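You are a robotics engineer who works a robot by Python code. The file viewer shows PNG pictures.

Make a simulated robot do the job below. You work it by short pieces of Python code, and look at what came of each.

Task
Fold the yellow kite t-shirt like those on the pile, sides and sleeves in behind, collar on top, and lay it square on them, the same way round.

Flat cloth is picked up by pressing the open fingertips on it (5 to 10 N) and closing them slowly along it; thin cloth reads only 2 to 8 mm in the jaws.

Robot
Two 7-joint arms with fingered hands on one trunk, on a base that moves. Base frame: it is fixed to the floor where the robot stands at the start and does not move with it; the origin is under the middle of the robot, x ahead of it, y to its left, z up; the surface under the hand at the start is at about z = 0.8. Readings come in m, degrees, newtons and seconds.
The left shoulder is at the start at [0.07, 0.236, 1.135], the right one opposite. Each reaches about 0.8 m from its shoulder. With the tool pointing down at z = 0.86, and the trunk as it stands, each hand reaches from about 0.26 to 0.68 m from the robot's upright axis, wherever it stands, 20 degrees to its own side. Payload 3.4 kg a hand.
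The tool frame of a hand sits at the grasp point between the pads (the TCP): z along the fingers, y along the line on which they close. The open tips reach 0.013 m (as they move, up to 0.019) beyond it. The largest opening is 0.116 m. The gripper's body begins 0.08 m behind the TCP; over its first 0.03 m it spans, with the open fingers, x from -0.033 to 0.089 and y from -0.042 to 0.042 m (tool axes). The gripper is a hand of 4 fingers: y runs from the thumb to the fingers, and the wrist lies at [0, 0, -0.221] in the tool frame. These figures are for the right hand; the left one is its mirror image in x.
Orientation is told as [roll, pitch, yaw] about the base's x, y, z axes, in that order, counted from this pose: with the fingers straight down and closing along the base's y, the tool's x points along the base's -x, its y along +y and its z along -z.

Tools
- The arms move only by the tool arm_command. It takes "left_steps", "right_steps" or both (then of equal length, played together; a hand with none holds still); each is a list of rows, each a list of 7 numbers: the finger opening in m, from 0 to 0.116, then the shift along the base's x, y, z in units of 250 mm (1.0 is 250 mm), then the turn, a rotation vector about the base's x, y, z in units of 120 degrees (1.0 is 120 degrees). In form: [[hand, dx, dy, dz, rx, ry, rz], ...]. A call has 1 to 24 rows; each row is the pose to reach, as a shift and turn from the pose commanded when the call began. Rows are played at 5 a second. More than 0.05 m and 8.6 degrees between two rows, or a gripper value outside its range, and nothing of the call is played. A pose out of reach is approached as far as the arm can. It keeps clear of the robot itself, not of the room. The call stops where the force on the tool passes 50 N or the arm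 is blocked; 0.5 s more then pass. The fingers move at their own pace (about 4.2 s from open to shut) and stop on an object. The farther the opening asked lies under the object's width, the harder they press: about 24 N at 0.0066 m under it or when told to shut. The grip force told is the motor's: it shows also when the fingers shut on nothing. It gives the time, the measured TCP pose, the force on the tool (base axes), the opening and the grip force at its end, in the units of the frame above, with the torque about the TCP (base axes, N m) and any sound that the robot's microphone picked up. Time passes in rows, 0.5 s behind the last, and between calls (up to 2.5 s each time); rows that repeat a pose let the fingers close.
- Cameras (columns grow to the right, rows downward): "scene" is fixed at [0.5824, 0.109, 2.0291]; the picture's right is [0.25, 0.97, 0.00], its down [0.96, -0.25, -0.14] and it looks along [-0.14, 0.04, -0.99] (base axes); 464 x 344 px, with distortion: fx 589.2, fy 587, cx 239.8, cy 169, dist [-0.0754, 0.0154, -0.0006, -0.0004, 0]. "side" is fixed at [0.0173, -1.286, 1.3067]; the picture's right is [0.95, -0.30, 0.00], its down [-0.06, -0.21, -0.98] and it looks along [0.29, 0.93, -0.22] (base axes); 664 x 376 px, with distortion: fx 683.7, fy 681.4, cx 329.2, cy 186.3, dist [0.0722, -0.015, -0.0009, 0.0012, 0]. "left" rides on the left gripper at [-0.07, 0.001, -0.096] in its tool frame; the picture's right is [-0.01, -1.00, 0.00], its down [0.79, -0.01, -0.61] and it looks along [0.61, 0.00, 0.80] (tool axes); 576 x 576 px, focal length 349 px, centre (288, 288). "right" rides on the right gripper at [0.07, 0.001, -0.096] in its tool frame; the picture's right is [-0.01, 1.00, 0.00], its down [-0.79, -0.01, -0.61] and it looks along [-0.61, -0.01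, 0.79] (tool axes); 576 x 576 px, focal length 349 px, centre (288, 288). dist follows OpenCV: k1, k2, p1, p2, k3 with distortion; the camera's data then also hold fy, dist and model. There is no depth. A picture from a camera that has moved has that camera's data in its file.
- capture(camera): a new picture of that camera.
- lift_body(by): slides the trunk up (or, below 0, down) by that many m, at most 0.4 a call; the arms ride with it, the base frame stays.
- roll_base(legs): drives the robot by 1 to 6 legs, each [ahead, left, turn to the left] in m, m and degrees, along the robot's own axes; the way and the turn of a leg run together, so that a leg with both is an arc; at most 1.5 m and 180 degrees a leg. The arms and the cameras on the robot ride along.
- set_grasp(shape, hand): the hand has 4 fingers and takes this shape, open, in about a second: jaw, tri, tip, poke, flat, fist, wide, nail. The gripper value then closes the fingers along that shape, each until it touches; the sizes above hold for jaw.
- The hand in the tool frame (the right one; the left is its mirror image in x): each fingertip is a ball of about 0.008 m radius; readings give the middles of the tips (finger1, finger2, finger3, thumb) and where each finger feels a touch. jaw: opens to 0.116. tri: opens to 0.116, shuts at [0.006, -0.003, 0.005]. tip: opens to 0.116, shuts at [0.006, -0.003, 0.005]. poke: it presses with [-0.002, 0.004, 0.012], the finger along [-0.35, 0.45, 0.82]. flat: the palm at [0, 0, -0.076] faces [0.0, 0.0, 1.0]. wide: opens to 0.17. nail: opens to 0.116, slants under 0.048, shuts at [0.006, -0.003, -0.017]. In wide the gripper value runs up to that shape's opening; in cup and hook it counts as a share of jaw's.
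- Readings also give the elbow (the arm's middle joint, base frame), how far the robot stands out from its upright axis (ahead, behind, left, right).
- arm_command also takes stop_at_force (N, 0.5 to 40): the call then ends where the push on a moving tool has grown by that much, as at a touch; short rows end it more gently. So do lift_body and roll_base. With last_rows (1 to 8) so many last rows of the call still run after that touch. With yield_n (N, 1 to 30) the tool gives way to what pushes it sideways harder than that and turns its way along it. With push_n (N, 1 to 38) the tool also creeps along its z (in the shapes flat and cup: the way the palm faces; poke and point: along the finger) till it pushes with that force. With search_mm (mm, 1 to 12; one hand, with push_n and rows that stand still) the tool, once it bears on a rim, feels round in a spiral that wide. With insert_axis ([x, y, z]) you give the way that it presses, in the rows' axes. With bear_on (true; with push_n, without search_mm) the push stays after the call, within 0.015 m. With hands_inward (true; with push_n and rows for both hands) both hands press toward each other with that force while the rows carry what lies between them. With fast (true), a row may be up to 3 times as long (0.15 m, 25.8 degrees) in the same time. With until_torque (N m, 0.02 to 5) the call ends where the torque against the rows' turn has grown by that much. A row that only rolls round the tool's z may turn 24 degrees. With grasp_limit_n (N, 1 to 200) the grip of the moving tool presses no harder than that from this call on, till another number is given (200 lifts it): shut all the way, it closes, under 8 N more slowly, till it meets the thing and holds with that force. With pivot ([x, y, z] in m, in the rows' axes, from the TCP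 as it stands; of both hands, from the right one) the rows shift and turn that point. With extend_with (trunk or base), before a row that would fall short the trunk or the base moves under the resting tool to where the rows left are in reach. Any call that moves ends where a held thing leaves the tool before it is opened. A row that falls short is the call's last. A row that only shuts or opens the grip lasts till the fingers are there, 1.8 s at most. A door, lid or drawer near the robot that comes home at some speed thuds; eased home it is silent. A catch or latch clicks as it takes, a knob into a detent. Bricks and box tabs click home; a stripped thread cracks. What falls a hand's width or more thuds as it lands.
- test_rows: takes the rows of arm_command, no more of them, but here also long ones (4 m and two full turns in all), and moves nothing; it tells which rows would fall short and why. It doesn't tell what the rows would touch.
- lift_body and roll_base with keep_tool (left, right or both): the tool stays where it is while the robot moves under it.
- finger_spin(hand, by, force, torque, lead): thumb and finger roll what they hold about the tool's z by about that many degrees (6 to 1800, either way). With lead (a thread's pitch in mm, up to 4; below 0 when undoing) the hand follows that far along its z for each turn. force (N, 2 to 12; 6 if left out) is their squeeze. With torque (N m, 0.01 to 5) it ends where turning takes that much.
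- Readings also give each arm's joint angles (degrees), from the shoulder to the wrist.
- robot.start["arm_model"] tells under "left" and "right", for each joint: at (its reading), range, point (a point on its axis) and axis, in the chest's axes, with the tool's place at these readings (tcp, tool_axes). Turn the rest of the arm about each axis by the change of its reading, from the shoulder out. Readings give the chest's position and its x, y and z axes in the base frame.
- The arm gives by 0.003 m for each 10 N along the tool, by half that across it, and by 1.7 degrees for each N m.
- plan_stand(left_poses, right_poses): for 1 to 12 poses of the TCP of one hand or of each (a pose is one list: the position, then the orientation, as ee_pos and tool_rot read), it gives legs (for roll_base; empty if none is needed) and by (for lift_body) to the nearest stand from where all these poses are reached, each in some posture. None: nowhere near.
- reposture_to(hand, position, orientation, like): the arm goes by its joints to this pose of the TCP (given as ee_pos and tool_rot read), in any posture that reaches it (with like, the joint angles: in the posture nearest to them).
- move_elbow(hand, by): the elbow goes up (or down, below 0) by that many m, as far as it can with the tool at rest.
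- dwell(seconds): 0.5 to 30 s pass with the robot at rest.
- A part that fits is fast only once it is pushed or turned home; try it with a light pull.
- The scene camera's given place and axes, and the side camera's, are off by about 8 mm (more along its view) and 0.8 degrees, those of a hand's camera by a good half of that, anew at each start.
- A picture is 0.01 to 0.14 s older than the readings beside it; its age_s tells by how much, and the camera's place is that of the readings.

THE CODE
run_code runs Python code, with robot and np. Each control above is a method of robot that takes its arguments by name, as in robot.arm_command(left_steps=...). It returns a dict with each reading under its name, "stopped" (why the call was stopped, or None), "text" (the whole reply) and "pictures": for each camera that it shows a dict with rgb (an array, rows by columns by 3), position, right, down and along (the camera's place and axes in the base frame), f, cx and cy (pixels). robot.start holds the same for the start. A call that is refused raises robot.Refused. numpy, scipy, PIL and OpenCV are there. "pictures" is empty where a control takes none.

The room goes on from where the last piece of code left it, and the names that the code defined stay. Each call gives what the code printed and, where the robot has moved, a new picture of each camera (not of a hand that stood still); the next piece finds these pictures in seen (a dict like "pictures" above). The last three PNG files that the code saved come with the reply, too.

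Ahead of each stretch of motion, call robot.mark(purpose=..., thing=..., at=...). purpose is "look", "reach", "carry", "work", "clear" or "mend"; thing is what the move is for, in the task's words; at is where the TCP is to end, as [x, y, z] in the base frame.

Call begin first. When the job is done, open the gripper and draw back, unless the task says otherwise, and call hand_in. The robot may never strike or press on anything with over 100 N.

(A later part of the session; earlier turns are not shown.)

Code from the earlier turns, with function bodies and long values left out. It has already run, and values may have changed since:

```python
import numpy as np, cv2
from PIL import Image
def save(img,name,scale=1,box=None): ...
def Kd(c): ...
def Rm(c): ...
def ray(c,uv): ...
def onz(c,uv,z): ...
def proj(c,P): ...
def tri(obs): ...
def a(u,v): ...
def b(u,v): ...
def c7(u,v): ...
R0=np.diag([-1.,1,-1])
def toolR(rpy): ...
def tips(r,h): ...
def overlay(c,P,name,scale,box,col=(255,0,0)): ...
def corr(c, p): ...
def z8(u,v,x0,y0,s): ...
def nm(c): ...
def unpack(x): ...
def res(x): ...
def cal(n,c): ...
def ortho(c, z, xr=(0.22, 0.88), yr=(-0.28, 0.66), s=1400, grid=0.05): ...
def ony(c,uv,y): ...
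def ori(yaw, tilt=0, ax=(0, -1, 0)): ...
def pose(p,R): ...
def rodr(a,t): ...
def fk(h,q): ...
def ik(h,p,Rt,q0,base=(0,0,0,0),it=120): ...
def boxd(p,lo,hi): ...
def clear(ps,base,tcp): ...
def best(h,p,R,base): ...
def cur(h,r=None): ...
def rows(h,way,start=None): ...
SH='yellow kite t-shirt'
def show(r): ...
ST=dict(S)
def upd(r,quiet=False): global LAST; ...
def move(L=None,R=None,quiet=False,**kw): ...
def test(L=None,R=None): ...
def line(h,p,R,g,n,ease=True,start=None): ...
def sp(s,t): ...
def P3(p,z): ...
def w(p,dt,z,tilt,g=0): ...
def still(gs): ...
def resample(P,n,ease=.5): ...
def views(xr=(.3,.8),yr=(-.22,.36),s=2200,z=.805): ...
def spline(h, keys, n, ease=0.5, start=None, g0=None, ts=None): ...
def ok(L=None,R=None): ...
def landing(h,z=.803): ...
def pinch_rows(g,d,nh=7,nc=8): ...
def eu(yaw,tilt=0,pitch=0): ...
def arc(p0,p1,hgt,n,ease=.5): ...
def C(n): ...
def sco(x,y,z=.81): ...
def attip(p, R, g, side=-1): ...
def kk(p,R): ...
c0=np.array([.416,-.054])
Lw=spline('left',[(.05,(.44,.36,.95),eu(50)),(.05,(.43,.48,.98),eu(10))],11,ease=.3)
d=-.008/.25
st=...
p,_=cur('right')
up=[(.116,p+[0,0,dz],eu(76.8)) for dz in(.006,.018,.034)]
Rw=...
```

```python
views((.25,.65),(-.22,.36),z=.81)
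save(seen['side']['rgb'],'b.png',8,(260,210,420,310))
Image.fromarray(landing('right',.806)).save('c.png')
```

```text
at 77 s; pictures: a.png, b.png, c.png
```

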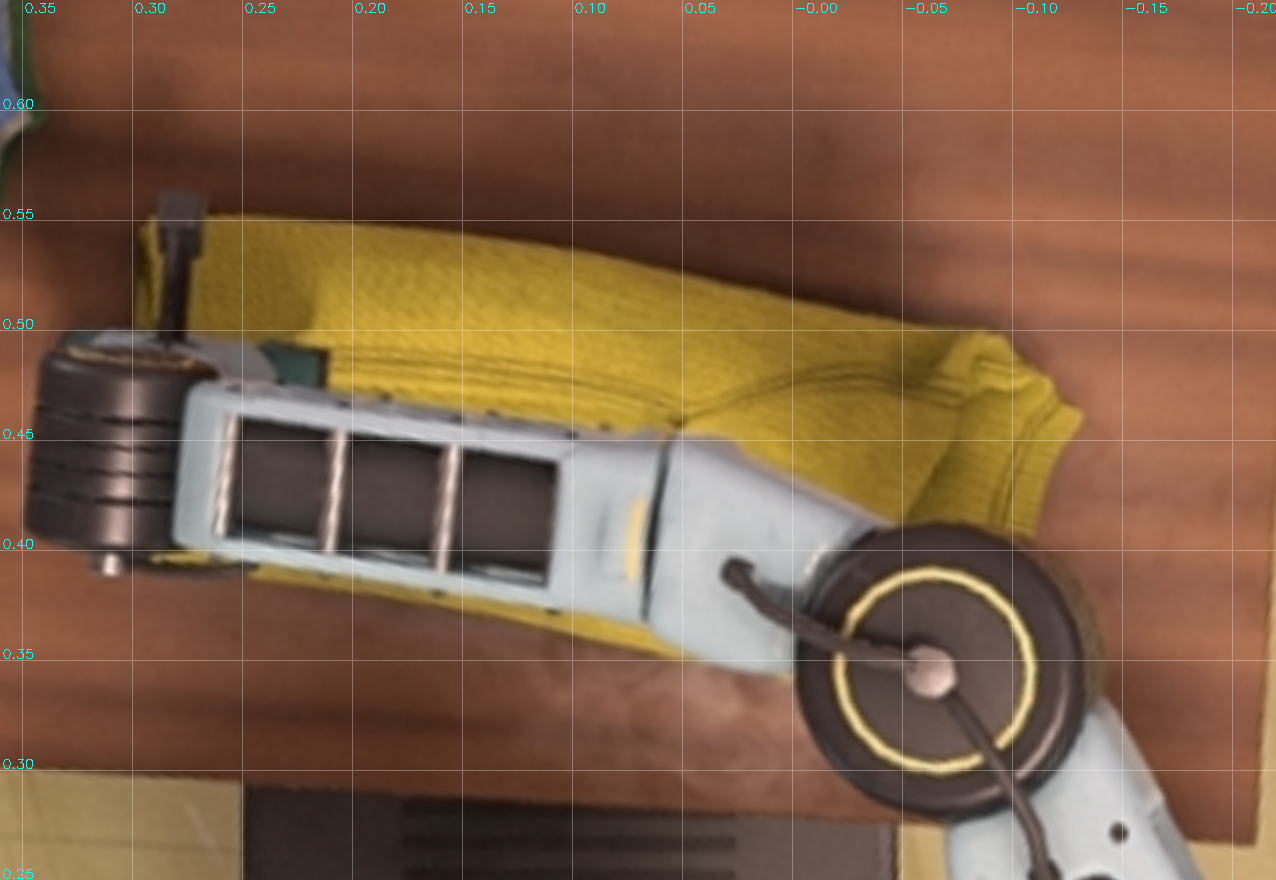

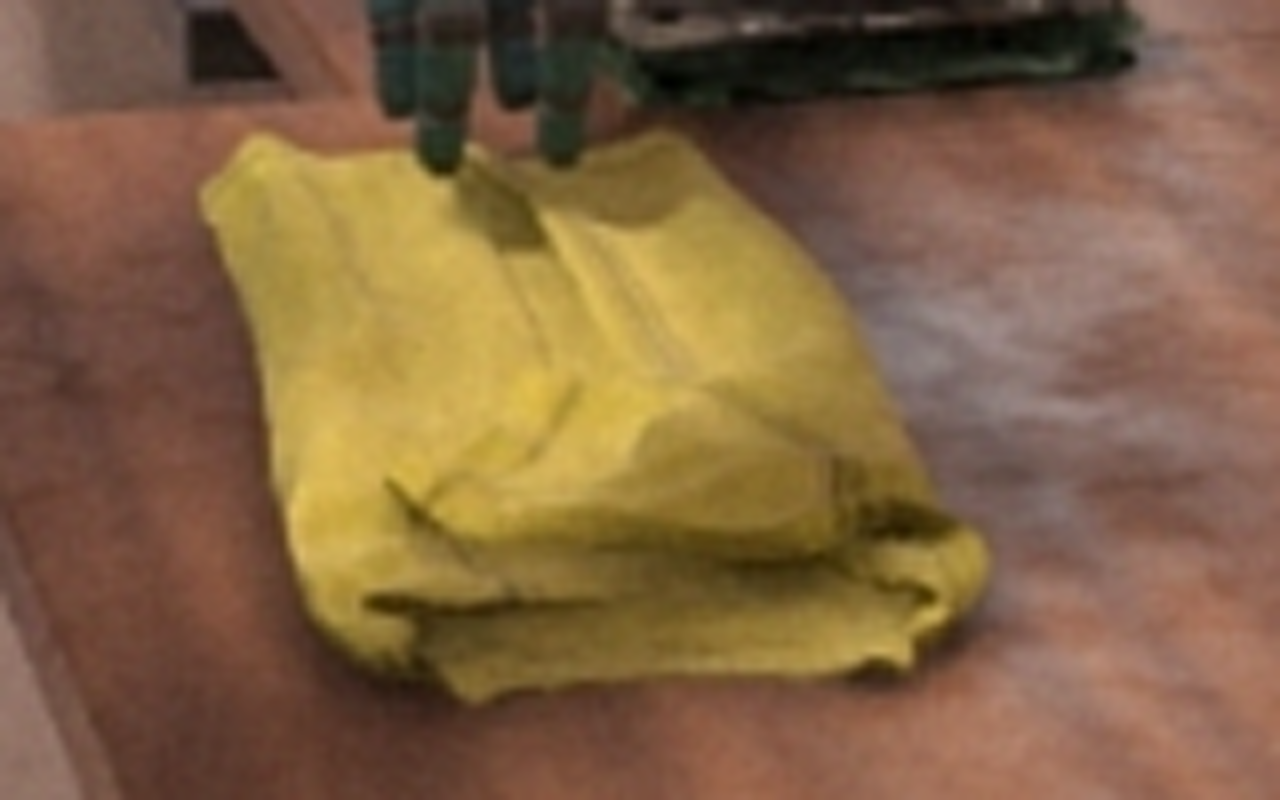

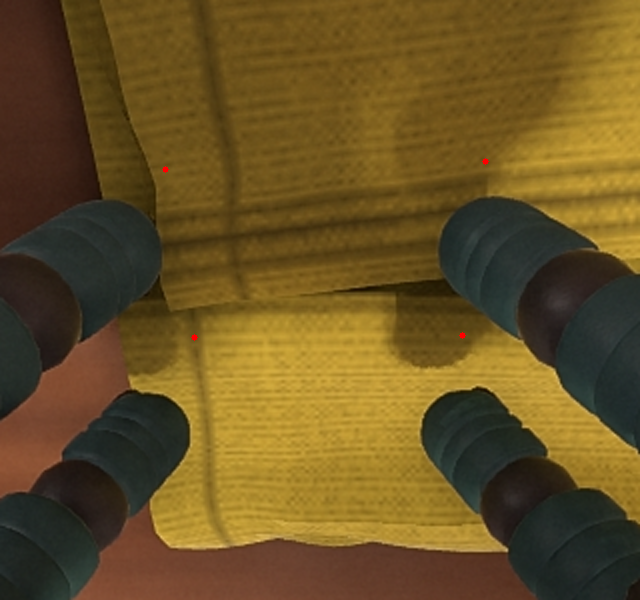

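```python
robot.mark(purpose='work',thing='hem of the '+SH,at=[.473,.267,.817])
r=upd(robot.arm_command(right_steps=pinch_rows(.042,(0,.003,-.010),nh=7,nc=9),push_n=8))
```

```text
t 82.9 stopped None base [0.1026, 0.1023, 0.1] trunk [0.1025, 0.1009, 1.2147]
  left [0.4299, 0.4796, 0.9798] [-0.5, 0.0, 9.9] F [-0.4, -0.5, 0.2] w 0.0496 gf 0.1 q [ 107.  101. -108.  130.  -93.   90.  -50.]
  right [0.4733, 0.2669, 0.8148] [0.0, -0.1, 176.2] F [0.2, 0.5, 7.9] w 0.0136 gf 24.1 q [  74.  -21. -109.   58.  -96.   71.   -4.]
at 83 s; pictures: scene, right, side
```

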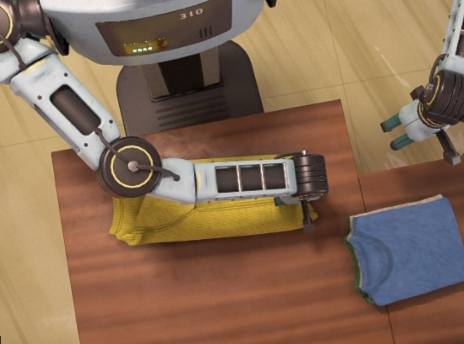

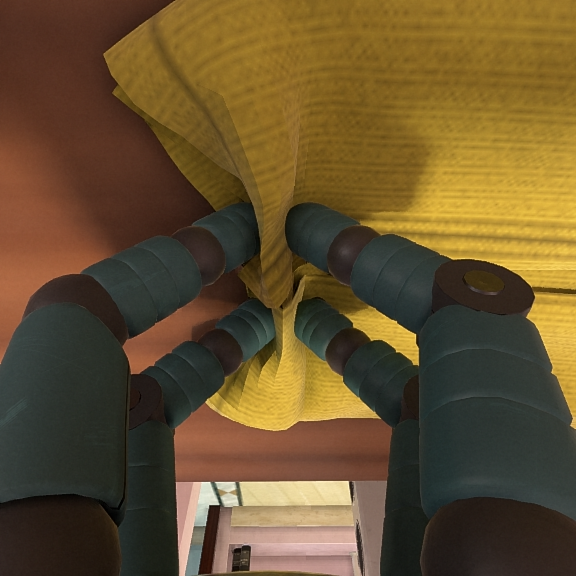

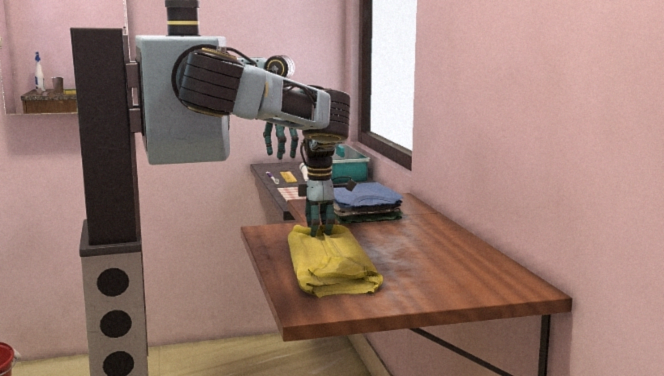

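```python
views((.25,.65),(-.22,.36),z=.81)
save(seen['side']['rgb'],'b.png',8,(260,210,420,310))
save(seen['right']['rgb'],'c.png',3,(130,0,480,400))
```

```text
at 83 s; pictures: a.png, b.png, c.png
```

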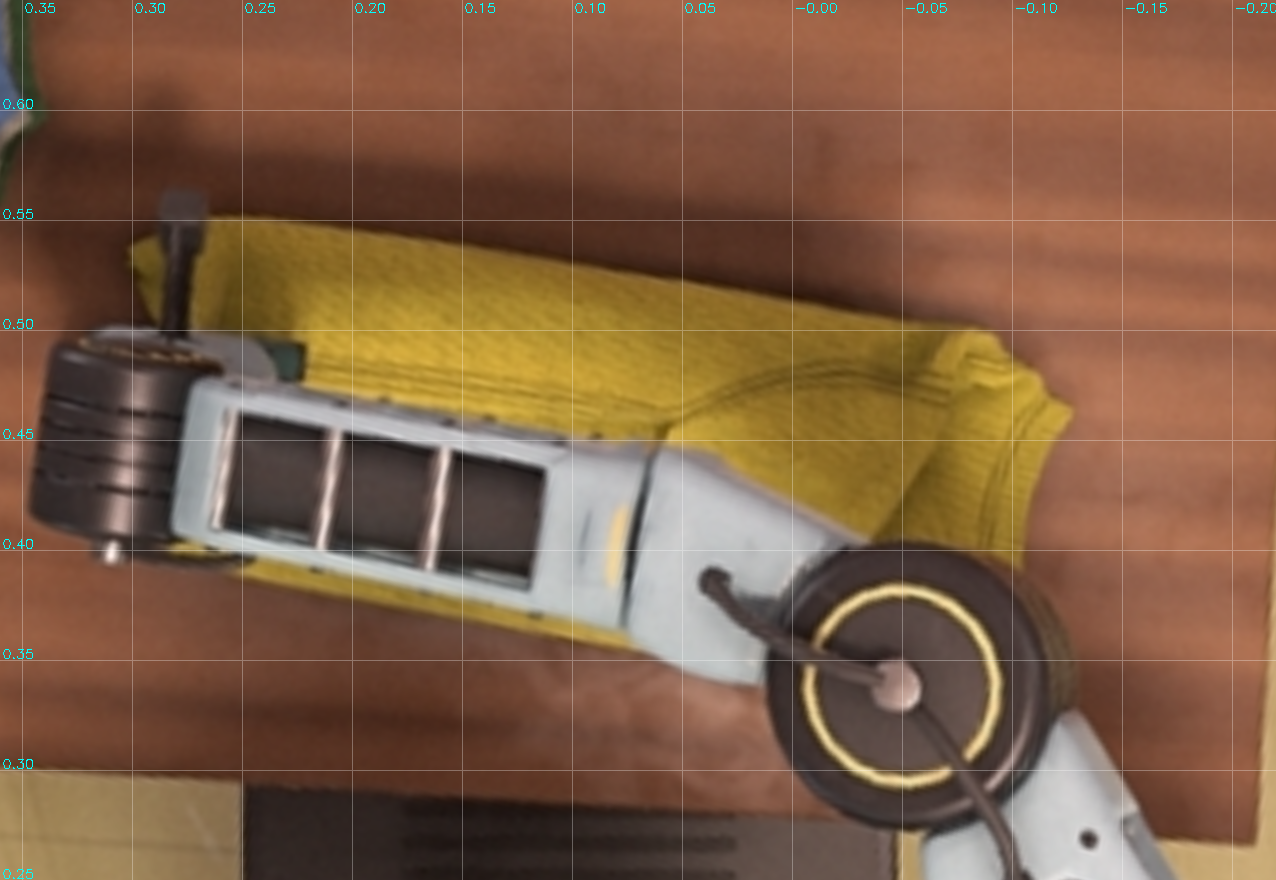

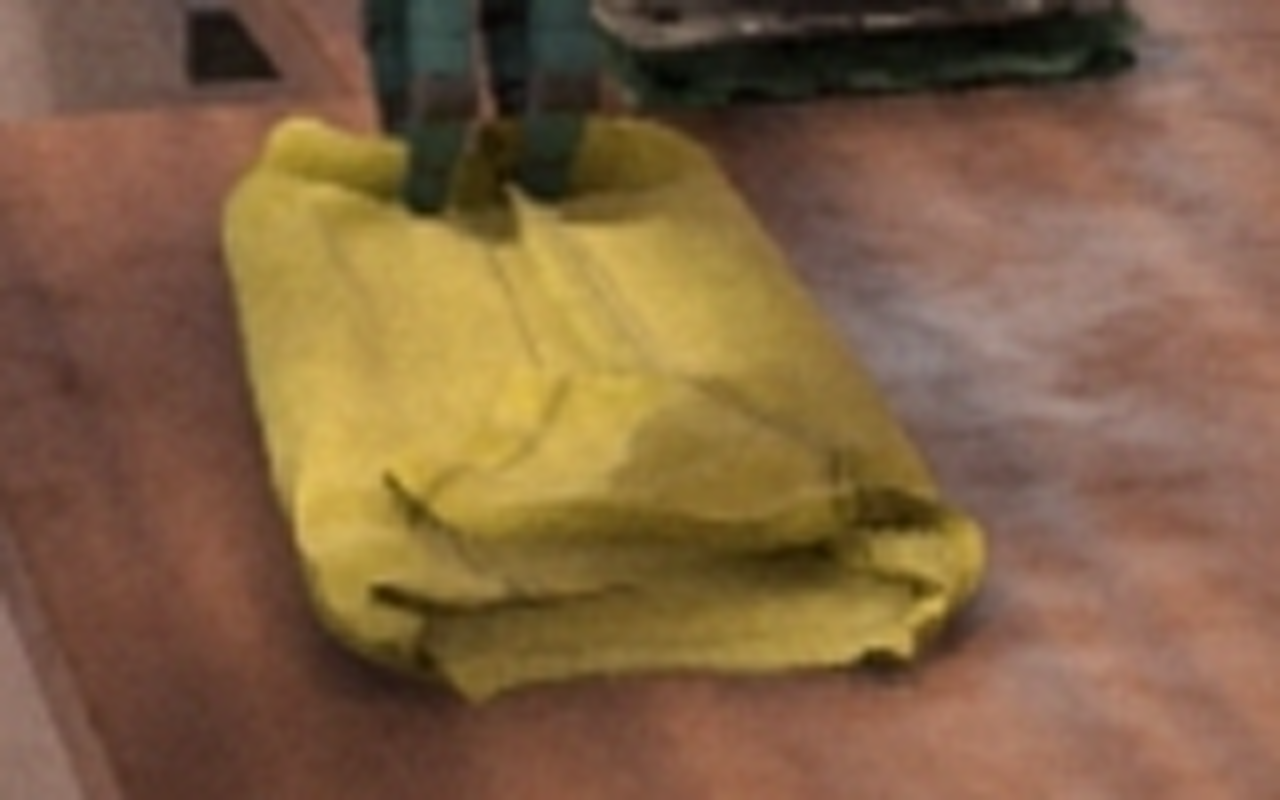

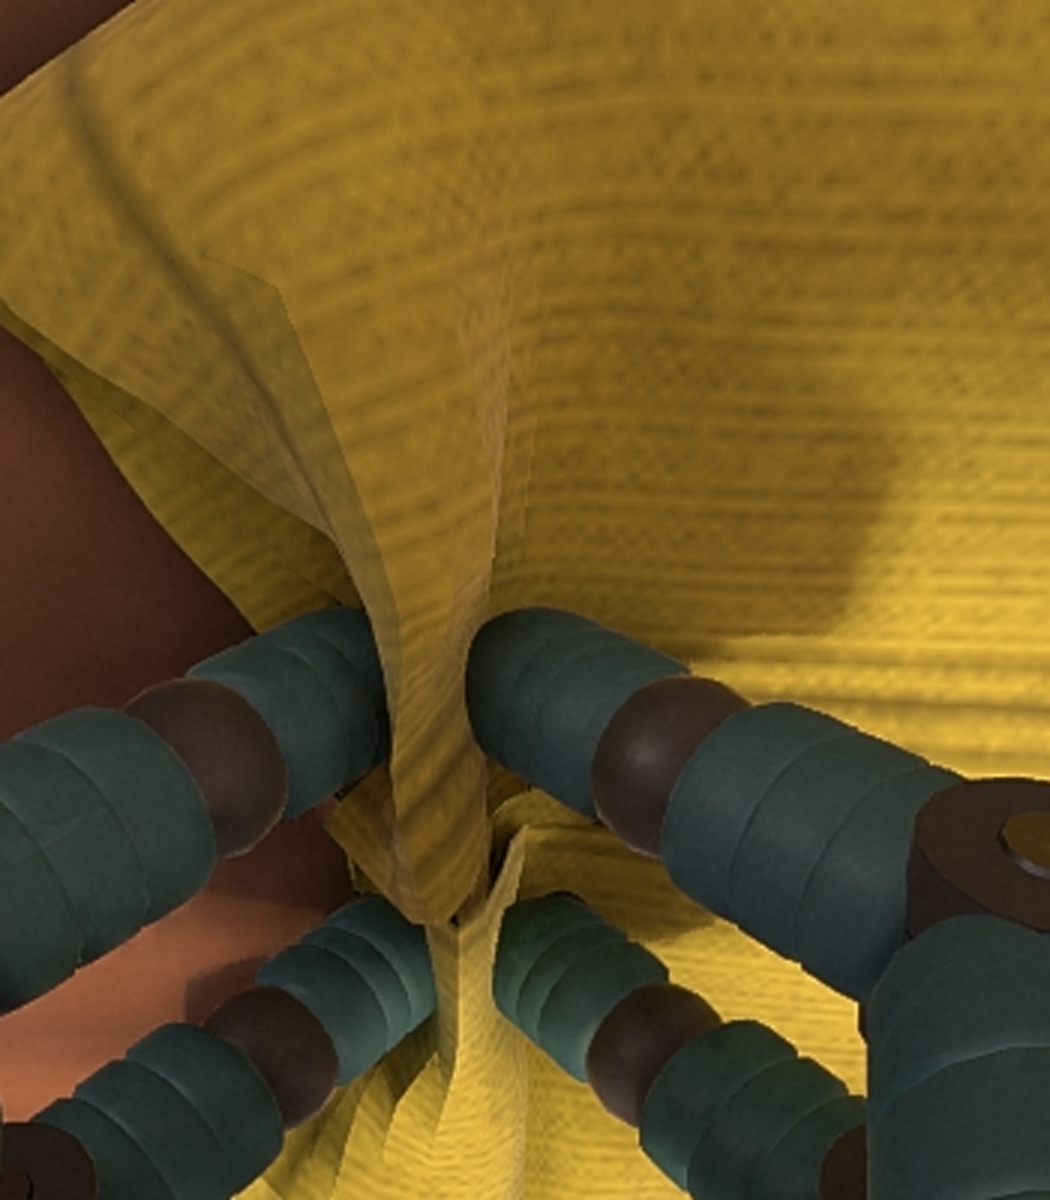

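```python
n=24
PR,f,s_=arc(cur('right')[0],(.4195,-.048,.848),.135,n,ease=.4)
Rw=[(0,p,eu(176-9*y_,50*x)) for p,x,y_ in zip(PR,f,s_)]
if ok(None,Rw):
    robot.mark(purpose='work',thing='hem of the '+SH,at=list(map(float,PR[-1])))
    r=move(None,Rw)
```

```text
t 88.6 stopped None base [0.1026, 0.1022, 0.1] trunk [0.1026, 0.0989, 1.2147]
  left [0.4302, 0.4789, 0.9799] [-0.5, 0.0, 9.9] F [0.0, -0.4, 0.3] w 0.0496 gf 0.1 q [ 107.  101. -108.  130.  -93.   90.  -50.]
  right [0.419, -0.0487, 0.8449] [-50.0, 0.1, 167.2] F [0.9, -1.4, 2.4] w 0.0126 gf 24.1 q [  59.   81. -107.  125.  -62.   18.  -77.]
at 89 s; pictures: scene, right, side
```

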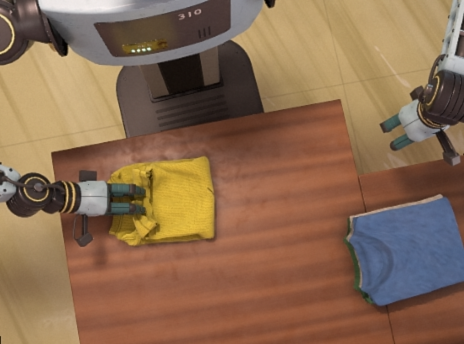

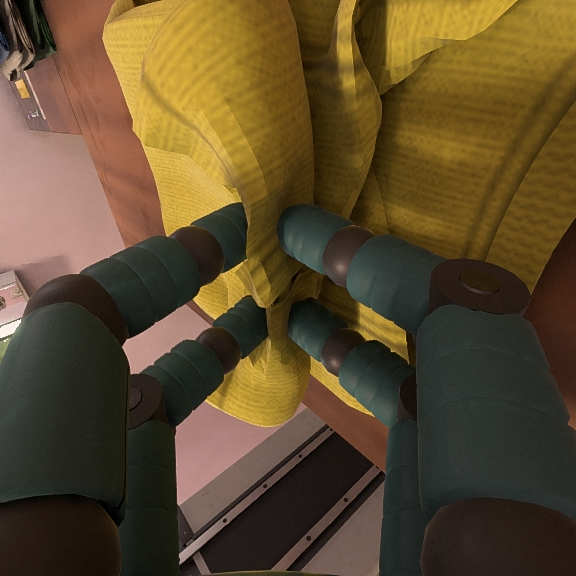

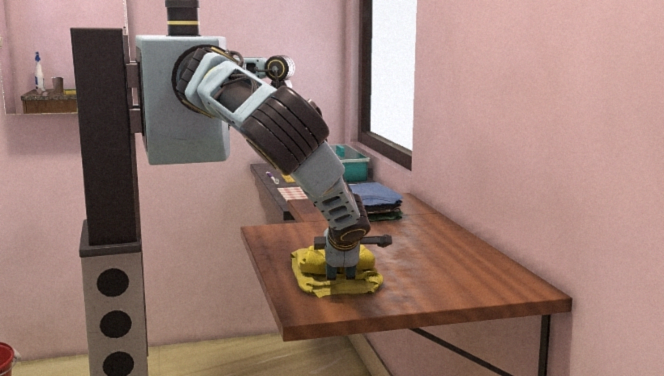

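```python
views((.25,.65),(-.22,.36),z=.815)
save(seen['side']['rgb'],'b.png',8,(260,210,420,310))
```

```text
at 89 s; pictures: a.png, b.png
```

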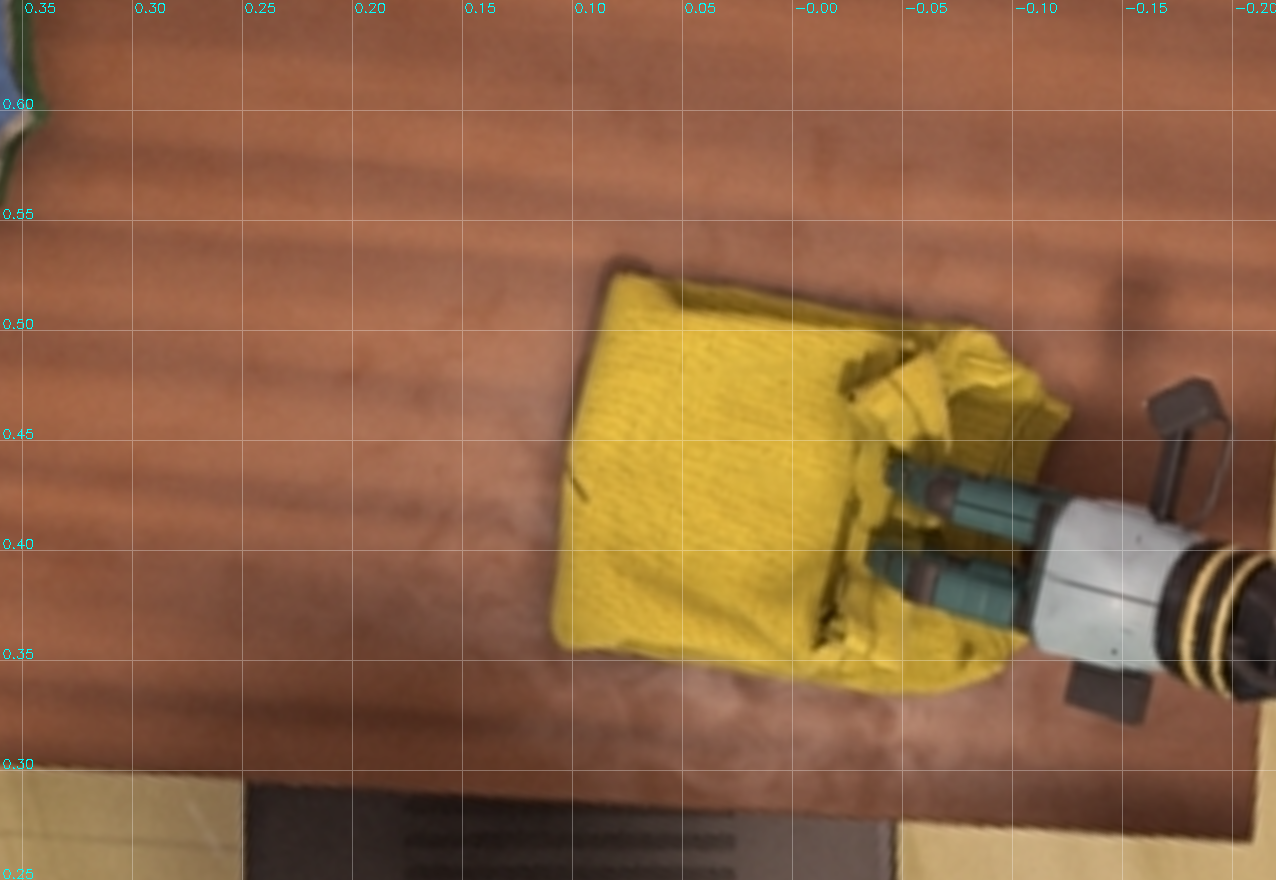

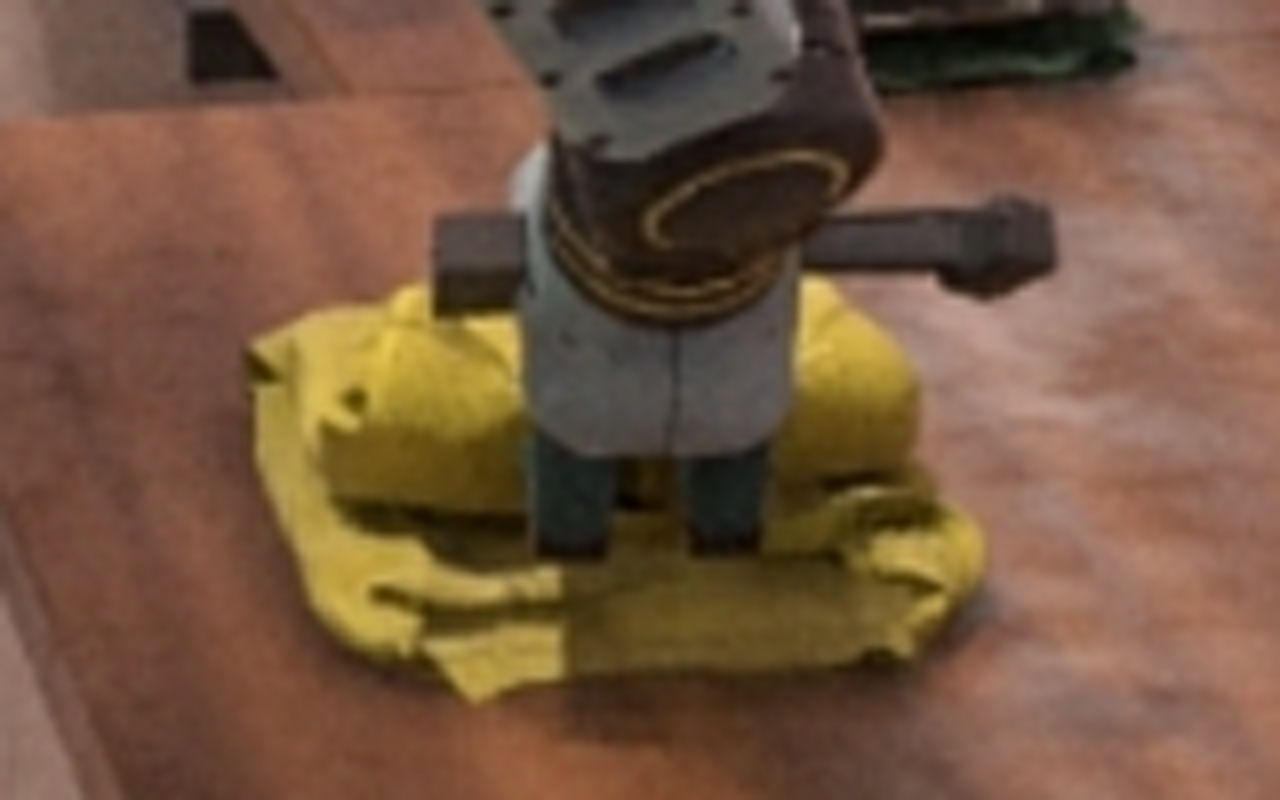

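```python
p,Rc=cur('right');M=Rc.as_matrix()@R0;zt_,yt=M[:,2],M[:,1]
seq=[(.018,0,0),(.024,0,0),(.031,0,0),(.038,0,0),(.044,.004,0),(.05,.012,0),(.05,.026,.002),(.05,.042,.006),(.05,.056,.012)]
Rw=[(g,p-yt*(g-.012)/2*.8-zt_*b_+[0,0,dz],Rc) for g,b_,dz in seq]
if ok(None,Rw):
    robot.mark(purpose='clear',thing='hem of the '+SH,at=list(map(float,Rw[-1][1])))
    r=move(None,Rw)
```

```text
t 91.0 stopped None base [0.1027, 0.1023, 0.1] trunk [0.1025, 0.0987, 1.2147]
  left [0.4305, 0.4788, 0.9799] [-0.4, 0.0, 9.9] F [0.0, -0.2, 0.1] w 0.0496 gf 0.1 q [ 107.  101. -108.  130.  -93.   90.  -50.]
  right [0.4122, -0.0804, 0.9048] [-50.1, 0.1, 167.1] F [0.9, -1.4, 2.1] w 0.0493 gf 0.1 q [  63.   94. -102.  133.  -59.   28.  -77.]
at 91 s; pictures: scene, right, side
```

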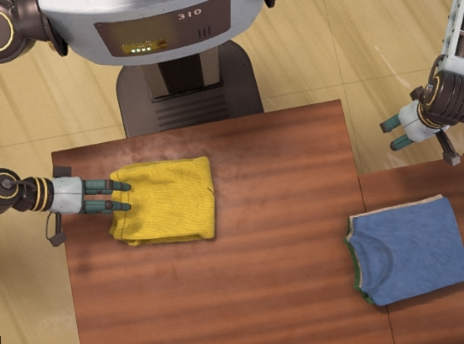

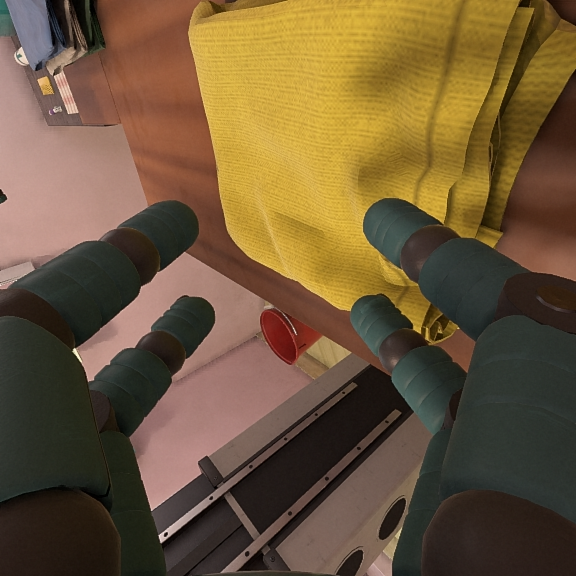

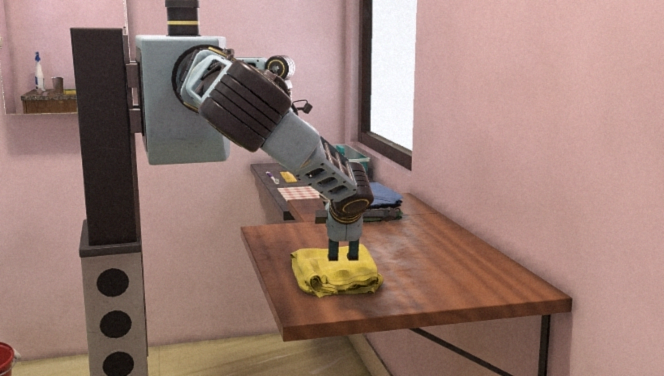

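```python
views((.28,.58),(-.2,.16),s=3400,z=.82)
save(seen['side']['rgb'],'b.png',8,(260,210,420,310))
```

```text
at 91 s; pictures: a.png, b.png
```

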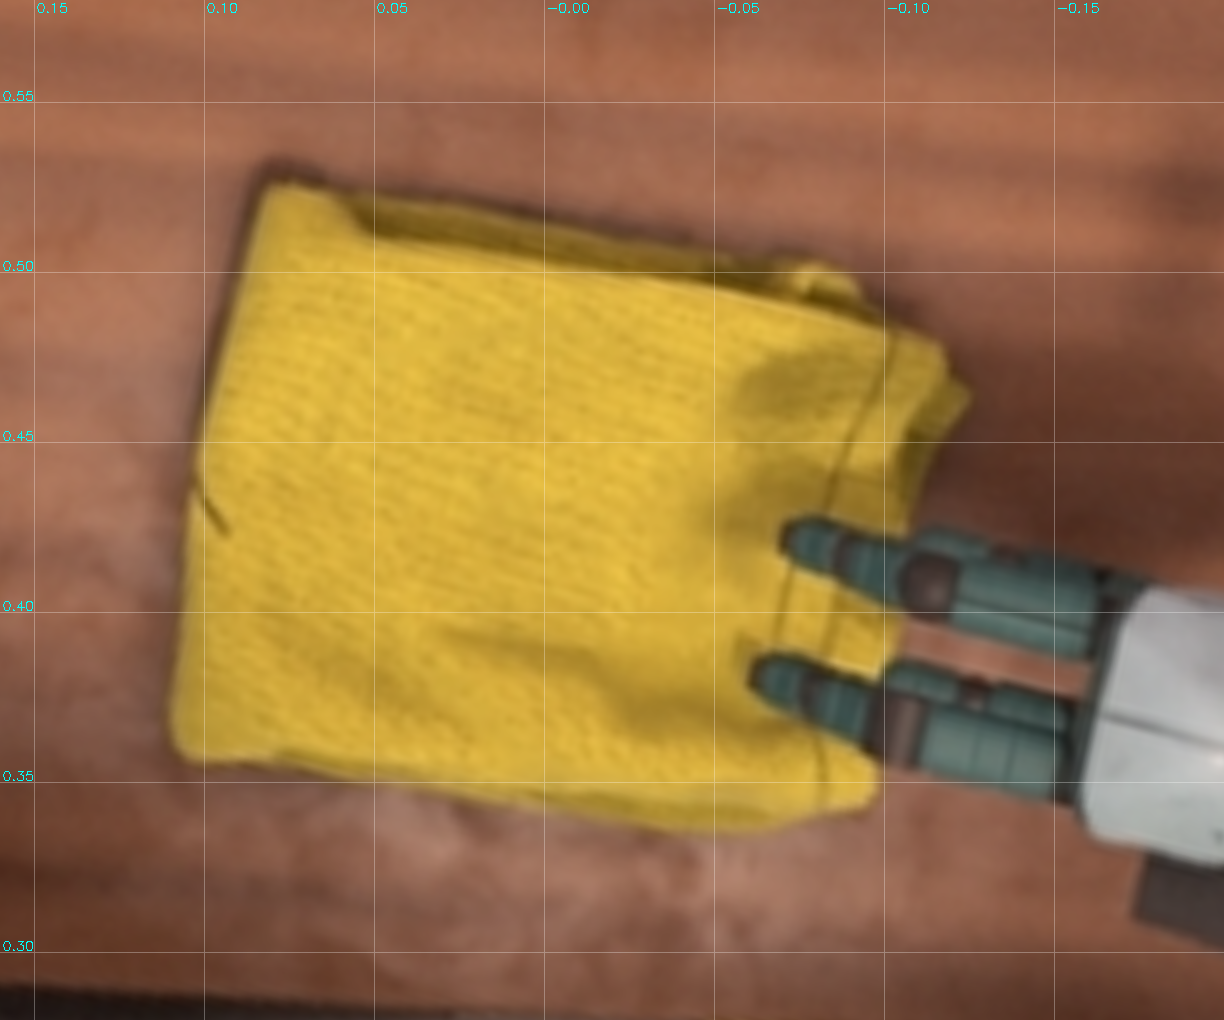

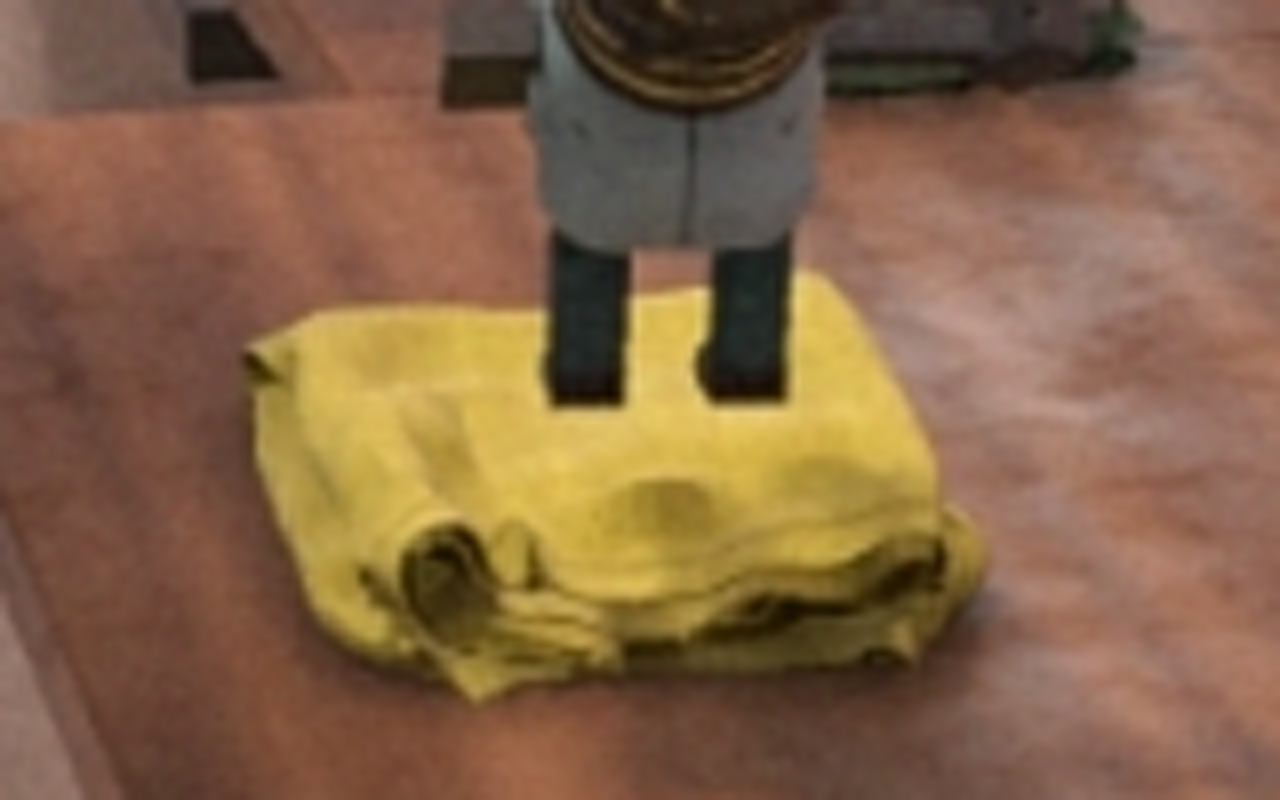

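```python
# left hand: yaw 180 => tool y = -y ; eu(180,t) leans the fingers toward +y, so the lay needs a negative tilt
seqL=[((.44,.16,.90),eu(-10)),((.4395,.093,.818),eu(-10)),((.45,.11,1.05),eu(-10)),((.55,.22,1.10),eu(85)),((.651,.33,1.085),eu(180)),((.651,.46,1.0),eu(180,-25)),((.651,.545,.89),eu(180,-45)),((.651,.59,.95),eu(180,-45))]
for base in[(.15,.17,0,.08),(.17,.19,0,.08),(.19,.22,0,.08)]:
    q=np.array(ST['left_joint angles']);print(base)
    for p,Rr in seqL:
        q,e,ps=ik('left',p,Rr,q,base);print('  ',np.round(q),round(e,3),np.round(ps[3],2),round(clear(ps,base,np.array(p)),2))
print(robot.plan_stand(left_poses=[pose(p,Rr) for p,Rr in seqL])['text'])
```

```text
(0.15, 0.17, 0, 0.08)
   [  90.   14. -108.  119.  -98.   74.    6.] 0.0 [0.49 0.45 1.21] 0.17
   [  80.   -2. -113.   98. -104.   69.    5.] 0.0 [0.49 0.37 1.15] 0.17
   [101.   7. -88. 110. -79.  90.   3.] 0.0 [0.49 0.41 1.27] 0.18
   [109.  28. -92. 106. -71.  93.  73.] 0.0 [0.46 0.51 1.3 ] 0.24
   [ 112.   37. -103.   90.  -73.   90.  141.] 0.0 [0.44 0.55 1.3 ] 0.29
   [  98.   65. -103.   88.  -63.   76.  108.] 0.0 [0.36 0.64 1.23] 0.33
   [  74.   58. -101.   49.  -35.   81.   66.] 0.0 [0.38 0.62 1.16] 0.32
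   [  81.   59. -100.   41.  -37.   92.   66.] 0.0 [0.38 0.63 1.18] 0.33
(0.17, 0.19, 0, 0.08)
   [  89.    9. -107.  118.  -99.   75.   10.] 0.0 [0.51 0.44 1.2 ] 0.15
   [  79.   -6. -113.   97. -104.   70.    8.] 0.0 [0.5  0.37 1.15] 0.15
   [100.   2. -86. 108. -79.  91.   6.] 0.0 [0.51 0.41 1.26] 0.16
   [108.  25. -89. 107. -72.  93.  78.] 0.0 [0.49 0.52 1.3 ] 0.23
   [ 111.   37. -101.   95.  -73.   91.  147.] 0.0 [0.46 0.57 1.29] 0.28
   [  97.   67. -101.   95.  -65.   74.  113.] 0.0 [0.37 0.67 1.22] 0.34
   [  75.   64. -101.   63.  -37.   74.   70.] 0.0 [0.38 0.66 1.17] 0.33
   [  81.   67. -100.   58.  -39.   85.   71.] 0.0 [0.37 0.67 1.19] 0.34
(0.19, 0.22, 0, 0.08)
   [  89.    2. -106.  115.  -98.   76.   14.] 0.0 [0.53 0.44 1.2 ] 0.13
   [  78.  -13. -114.   92. -103.   70.   10.] 0.0 [0.51 0.37 1.15] 0.13
   [ 99.  -5. -85. 104. -81.  92.  10.] 0.0 [0.53 0.41 1.26] 0.14
   [106.  20. -86. 107. -72.  94.  83.] 0.0 [0.51 0.52 1.29] 0.22
   [109.  34. -98.  98. -74.  91. 153.] 0.0 [0.49 0.59 1.29] 0.27
   [ 95.  69. -98. 103. -68.  73. 120.] 0.0 [0.38 0.7  1.22] 0.33
   [  74.   70. -100.   75.  -40.   68.   75.] 0.0 [0.38 0.7  1.18] 0.34
   [ 81.  74. -98.  73. -41.  79.  77.] 0.0 [0.36 0.71 1.19] 0.35
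legs: [[0.15, 0.15, 0.0]]
by: 0.0
at 91 s; pictures: scene, side
```

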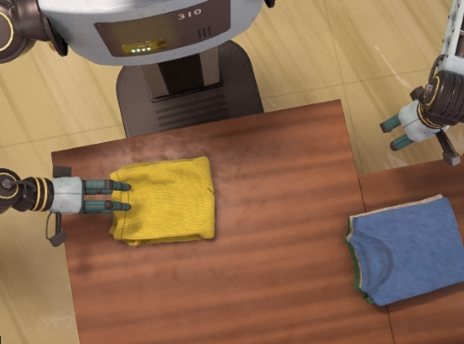

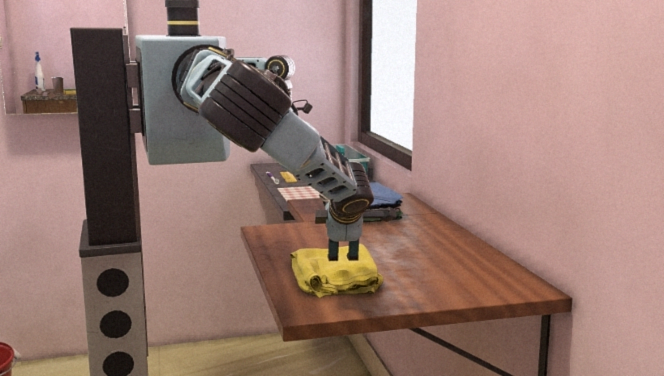

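```python
robot.mark(purpose='reach',thing='folded '+SH,at=[.4395,.0926,.82])
upd(robot.roll_base(legs=[[.067,.088,0]]))
Lw=spline('left',[(.034,(.47,.33,.955),eu(0)),(.034,(.445,.13,.90),eu(-9)),(.034,(.4395,.0926,.852),eu(-10))],18,ease=.4)
pr,_=cur('right')
Rw=spline('right',[(.05,(.48,-.09,.945),eu(165,40)),(.05,(.48,-.24,.99),eu(160,20))],18,ease=.4)
if ok(Lw,Rw): r=move(Lw,Rw)
```

```text
t 93.1 stopped None base [0.1661, 0.1844, 0.0] trunk [0.1697, 0.1832, 1.2147]
  left [0.4965, 0.5645, 0.9798] [-0.2, 0.1, 10.2] F [-0.3, -0.6, 0.0] w 0.0496 gf 0.0 q [ 106.  100. -108.  130.  -93.   91.  -50.]
  right [0.4799, 0.0051, 0.9045] [-50.1, 0.1, 167.3] F [0.7, -1.7, 2.1] w 0.0493 gf 0.0 q [  63.   94. -102.  133.  -59.   28.  -77.]
t 97.9 stopped None base [0.1661, 0.1844, 0.0] trunk [0.1701, 0.1807, 1.2144]
  left [0.4399, 0.0928, 0.8524] [-0.1, 0.0, -9.9] F [-0.4, -0.4, 0.3] w 0.0333 gf 0.0 q [  83.   -4. -110.  103. -102.   72.    9.]
  right [0.4805, -0.24, 0.99] [-20.0, 0.1, 160.0] F [1.1, 0.2, -0.2] w 0.0493 gf 0.1 q [ 68. 116. -77. 121. -67.  71. -69.]
at 98 s; pictures: scene, right, left, side
```

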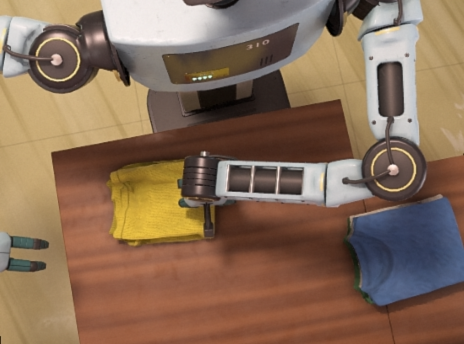

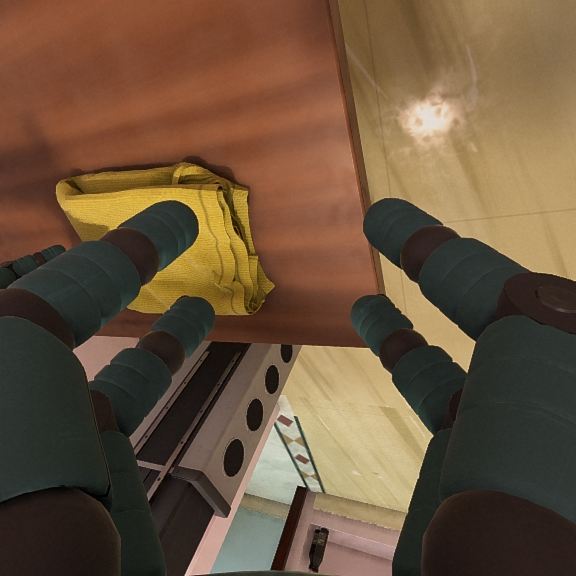

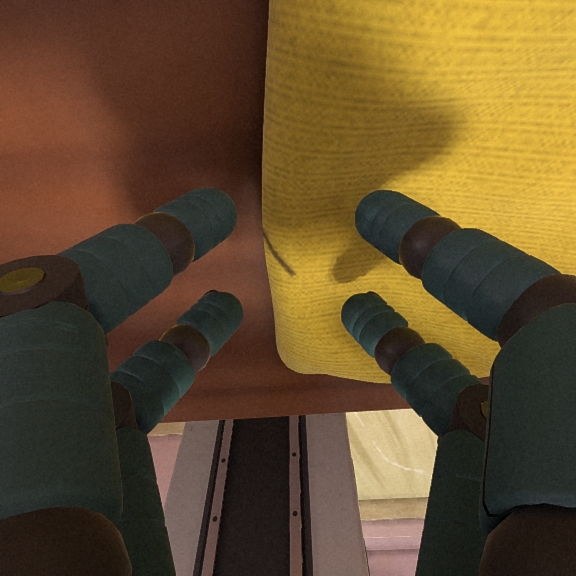

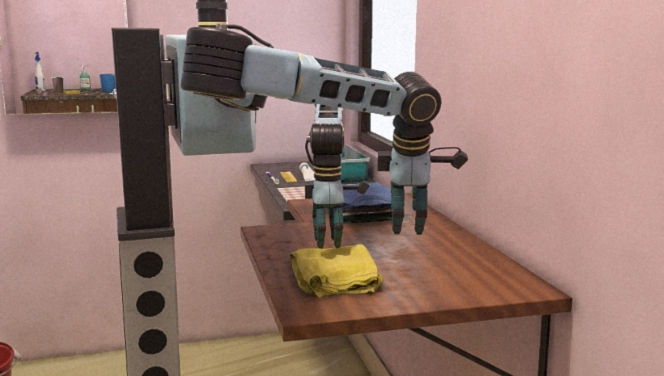

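```python
views((.28,.58),(-.2,.16),s=3400,z=.82)
save(seen['right']['rgb'],'b.png',5,(40,140,300,330))
Image.fromarray(landing('left',.815)).save('c.png')
print(onz(C('left'),[(263,150),(262,200),(270,280),(280,350)],.815))
```

```text
[[0.4681 0.0996 0.815 ]
 [0.45   0.1039 0.815 ]
 [0.4122 0.1083 0.815 ]
 [0.3663 0.1121 0.815 ]]
at 98 s; pictures: a.png, b.png, c.png
```

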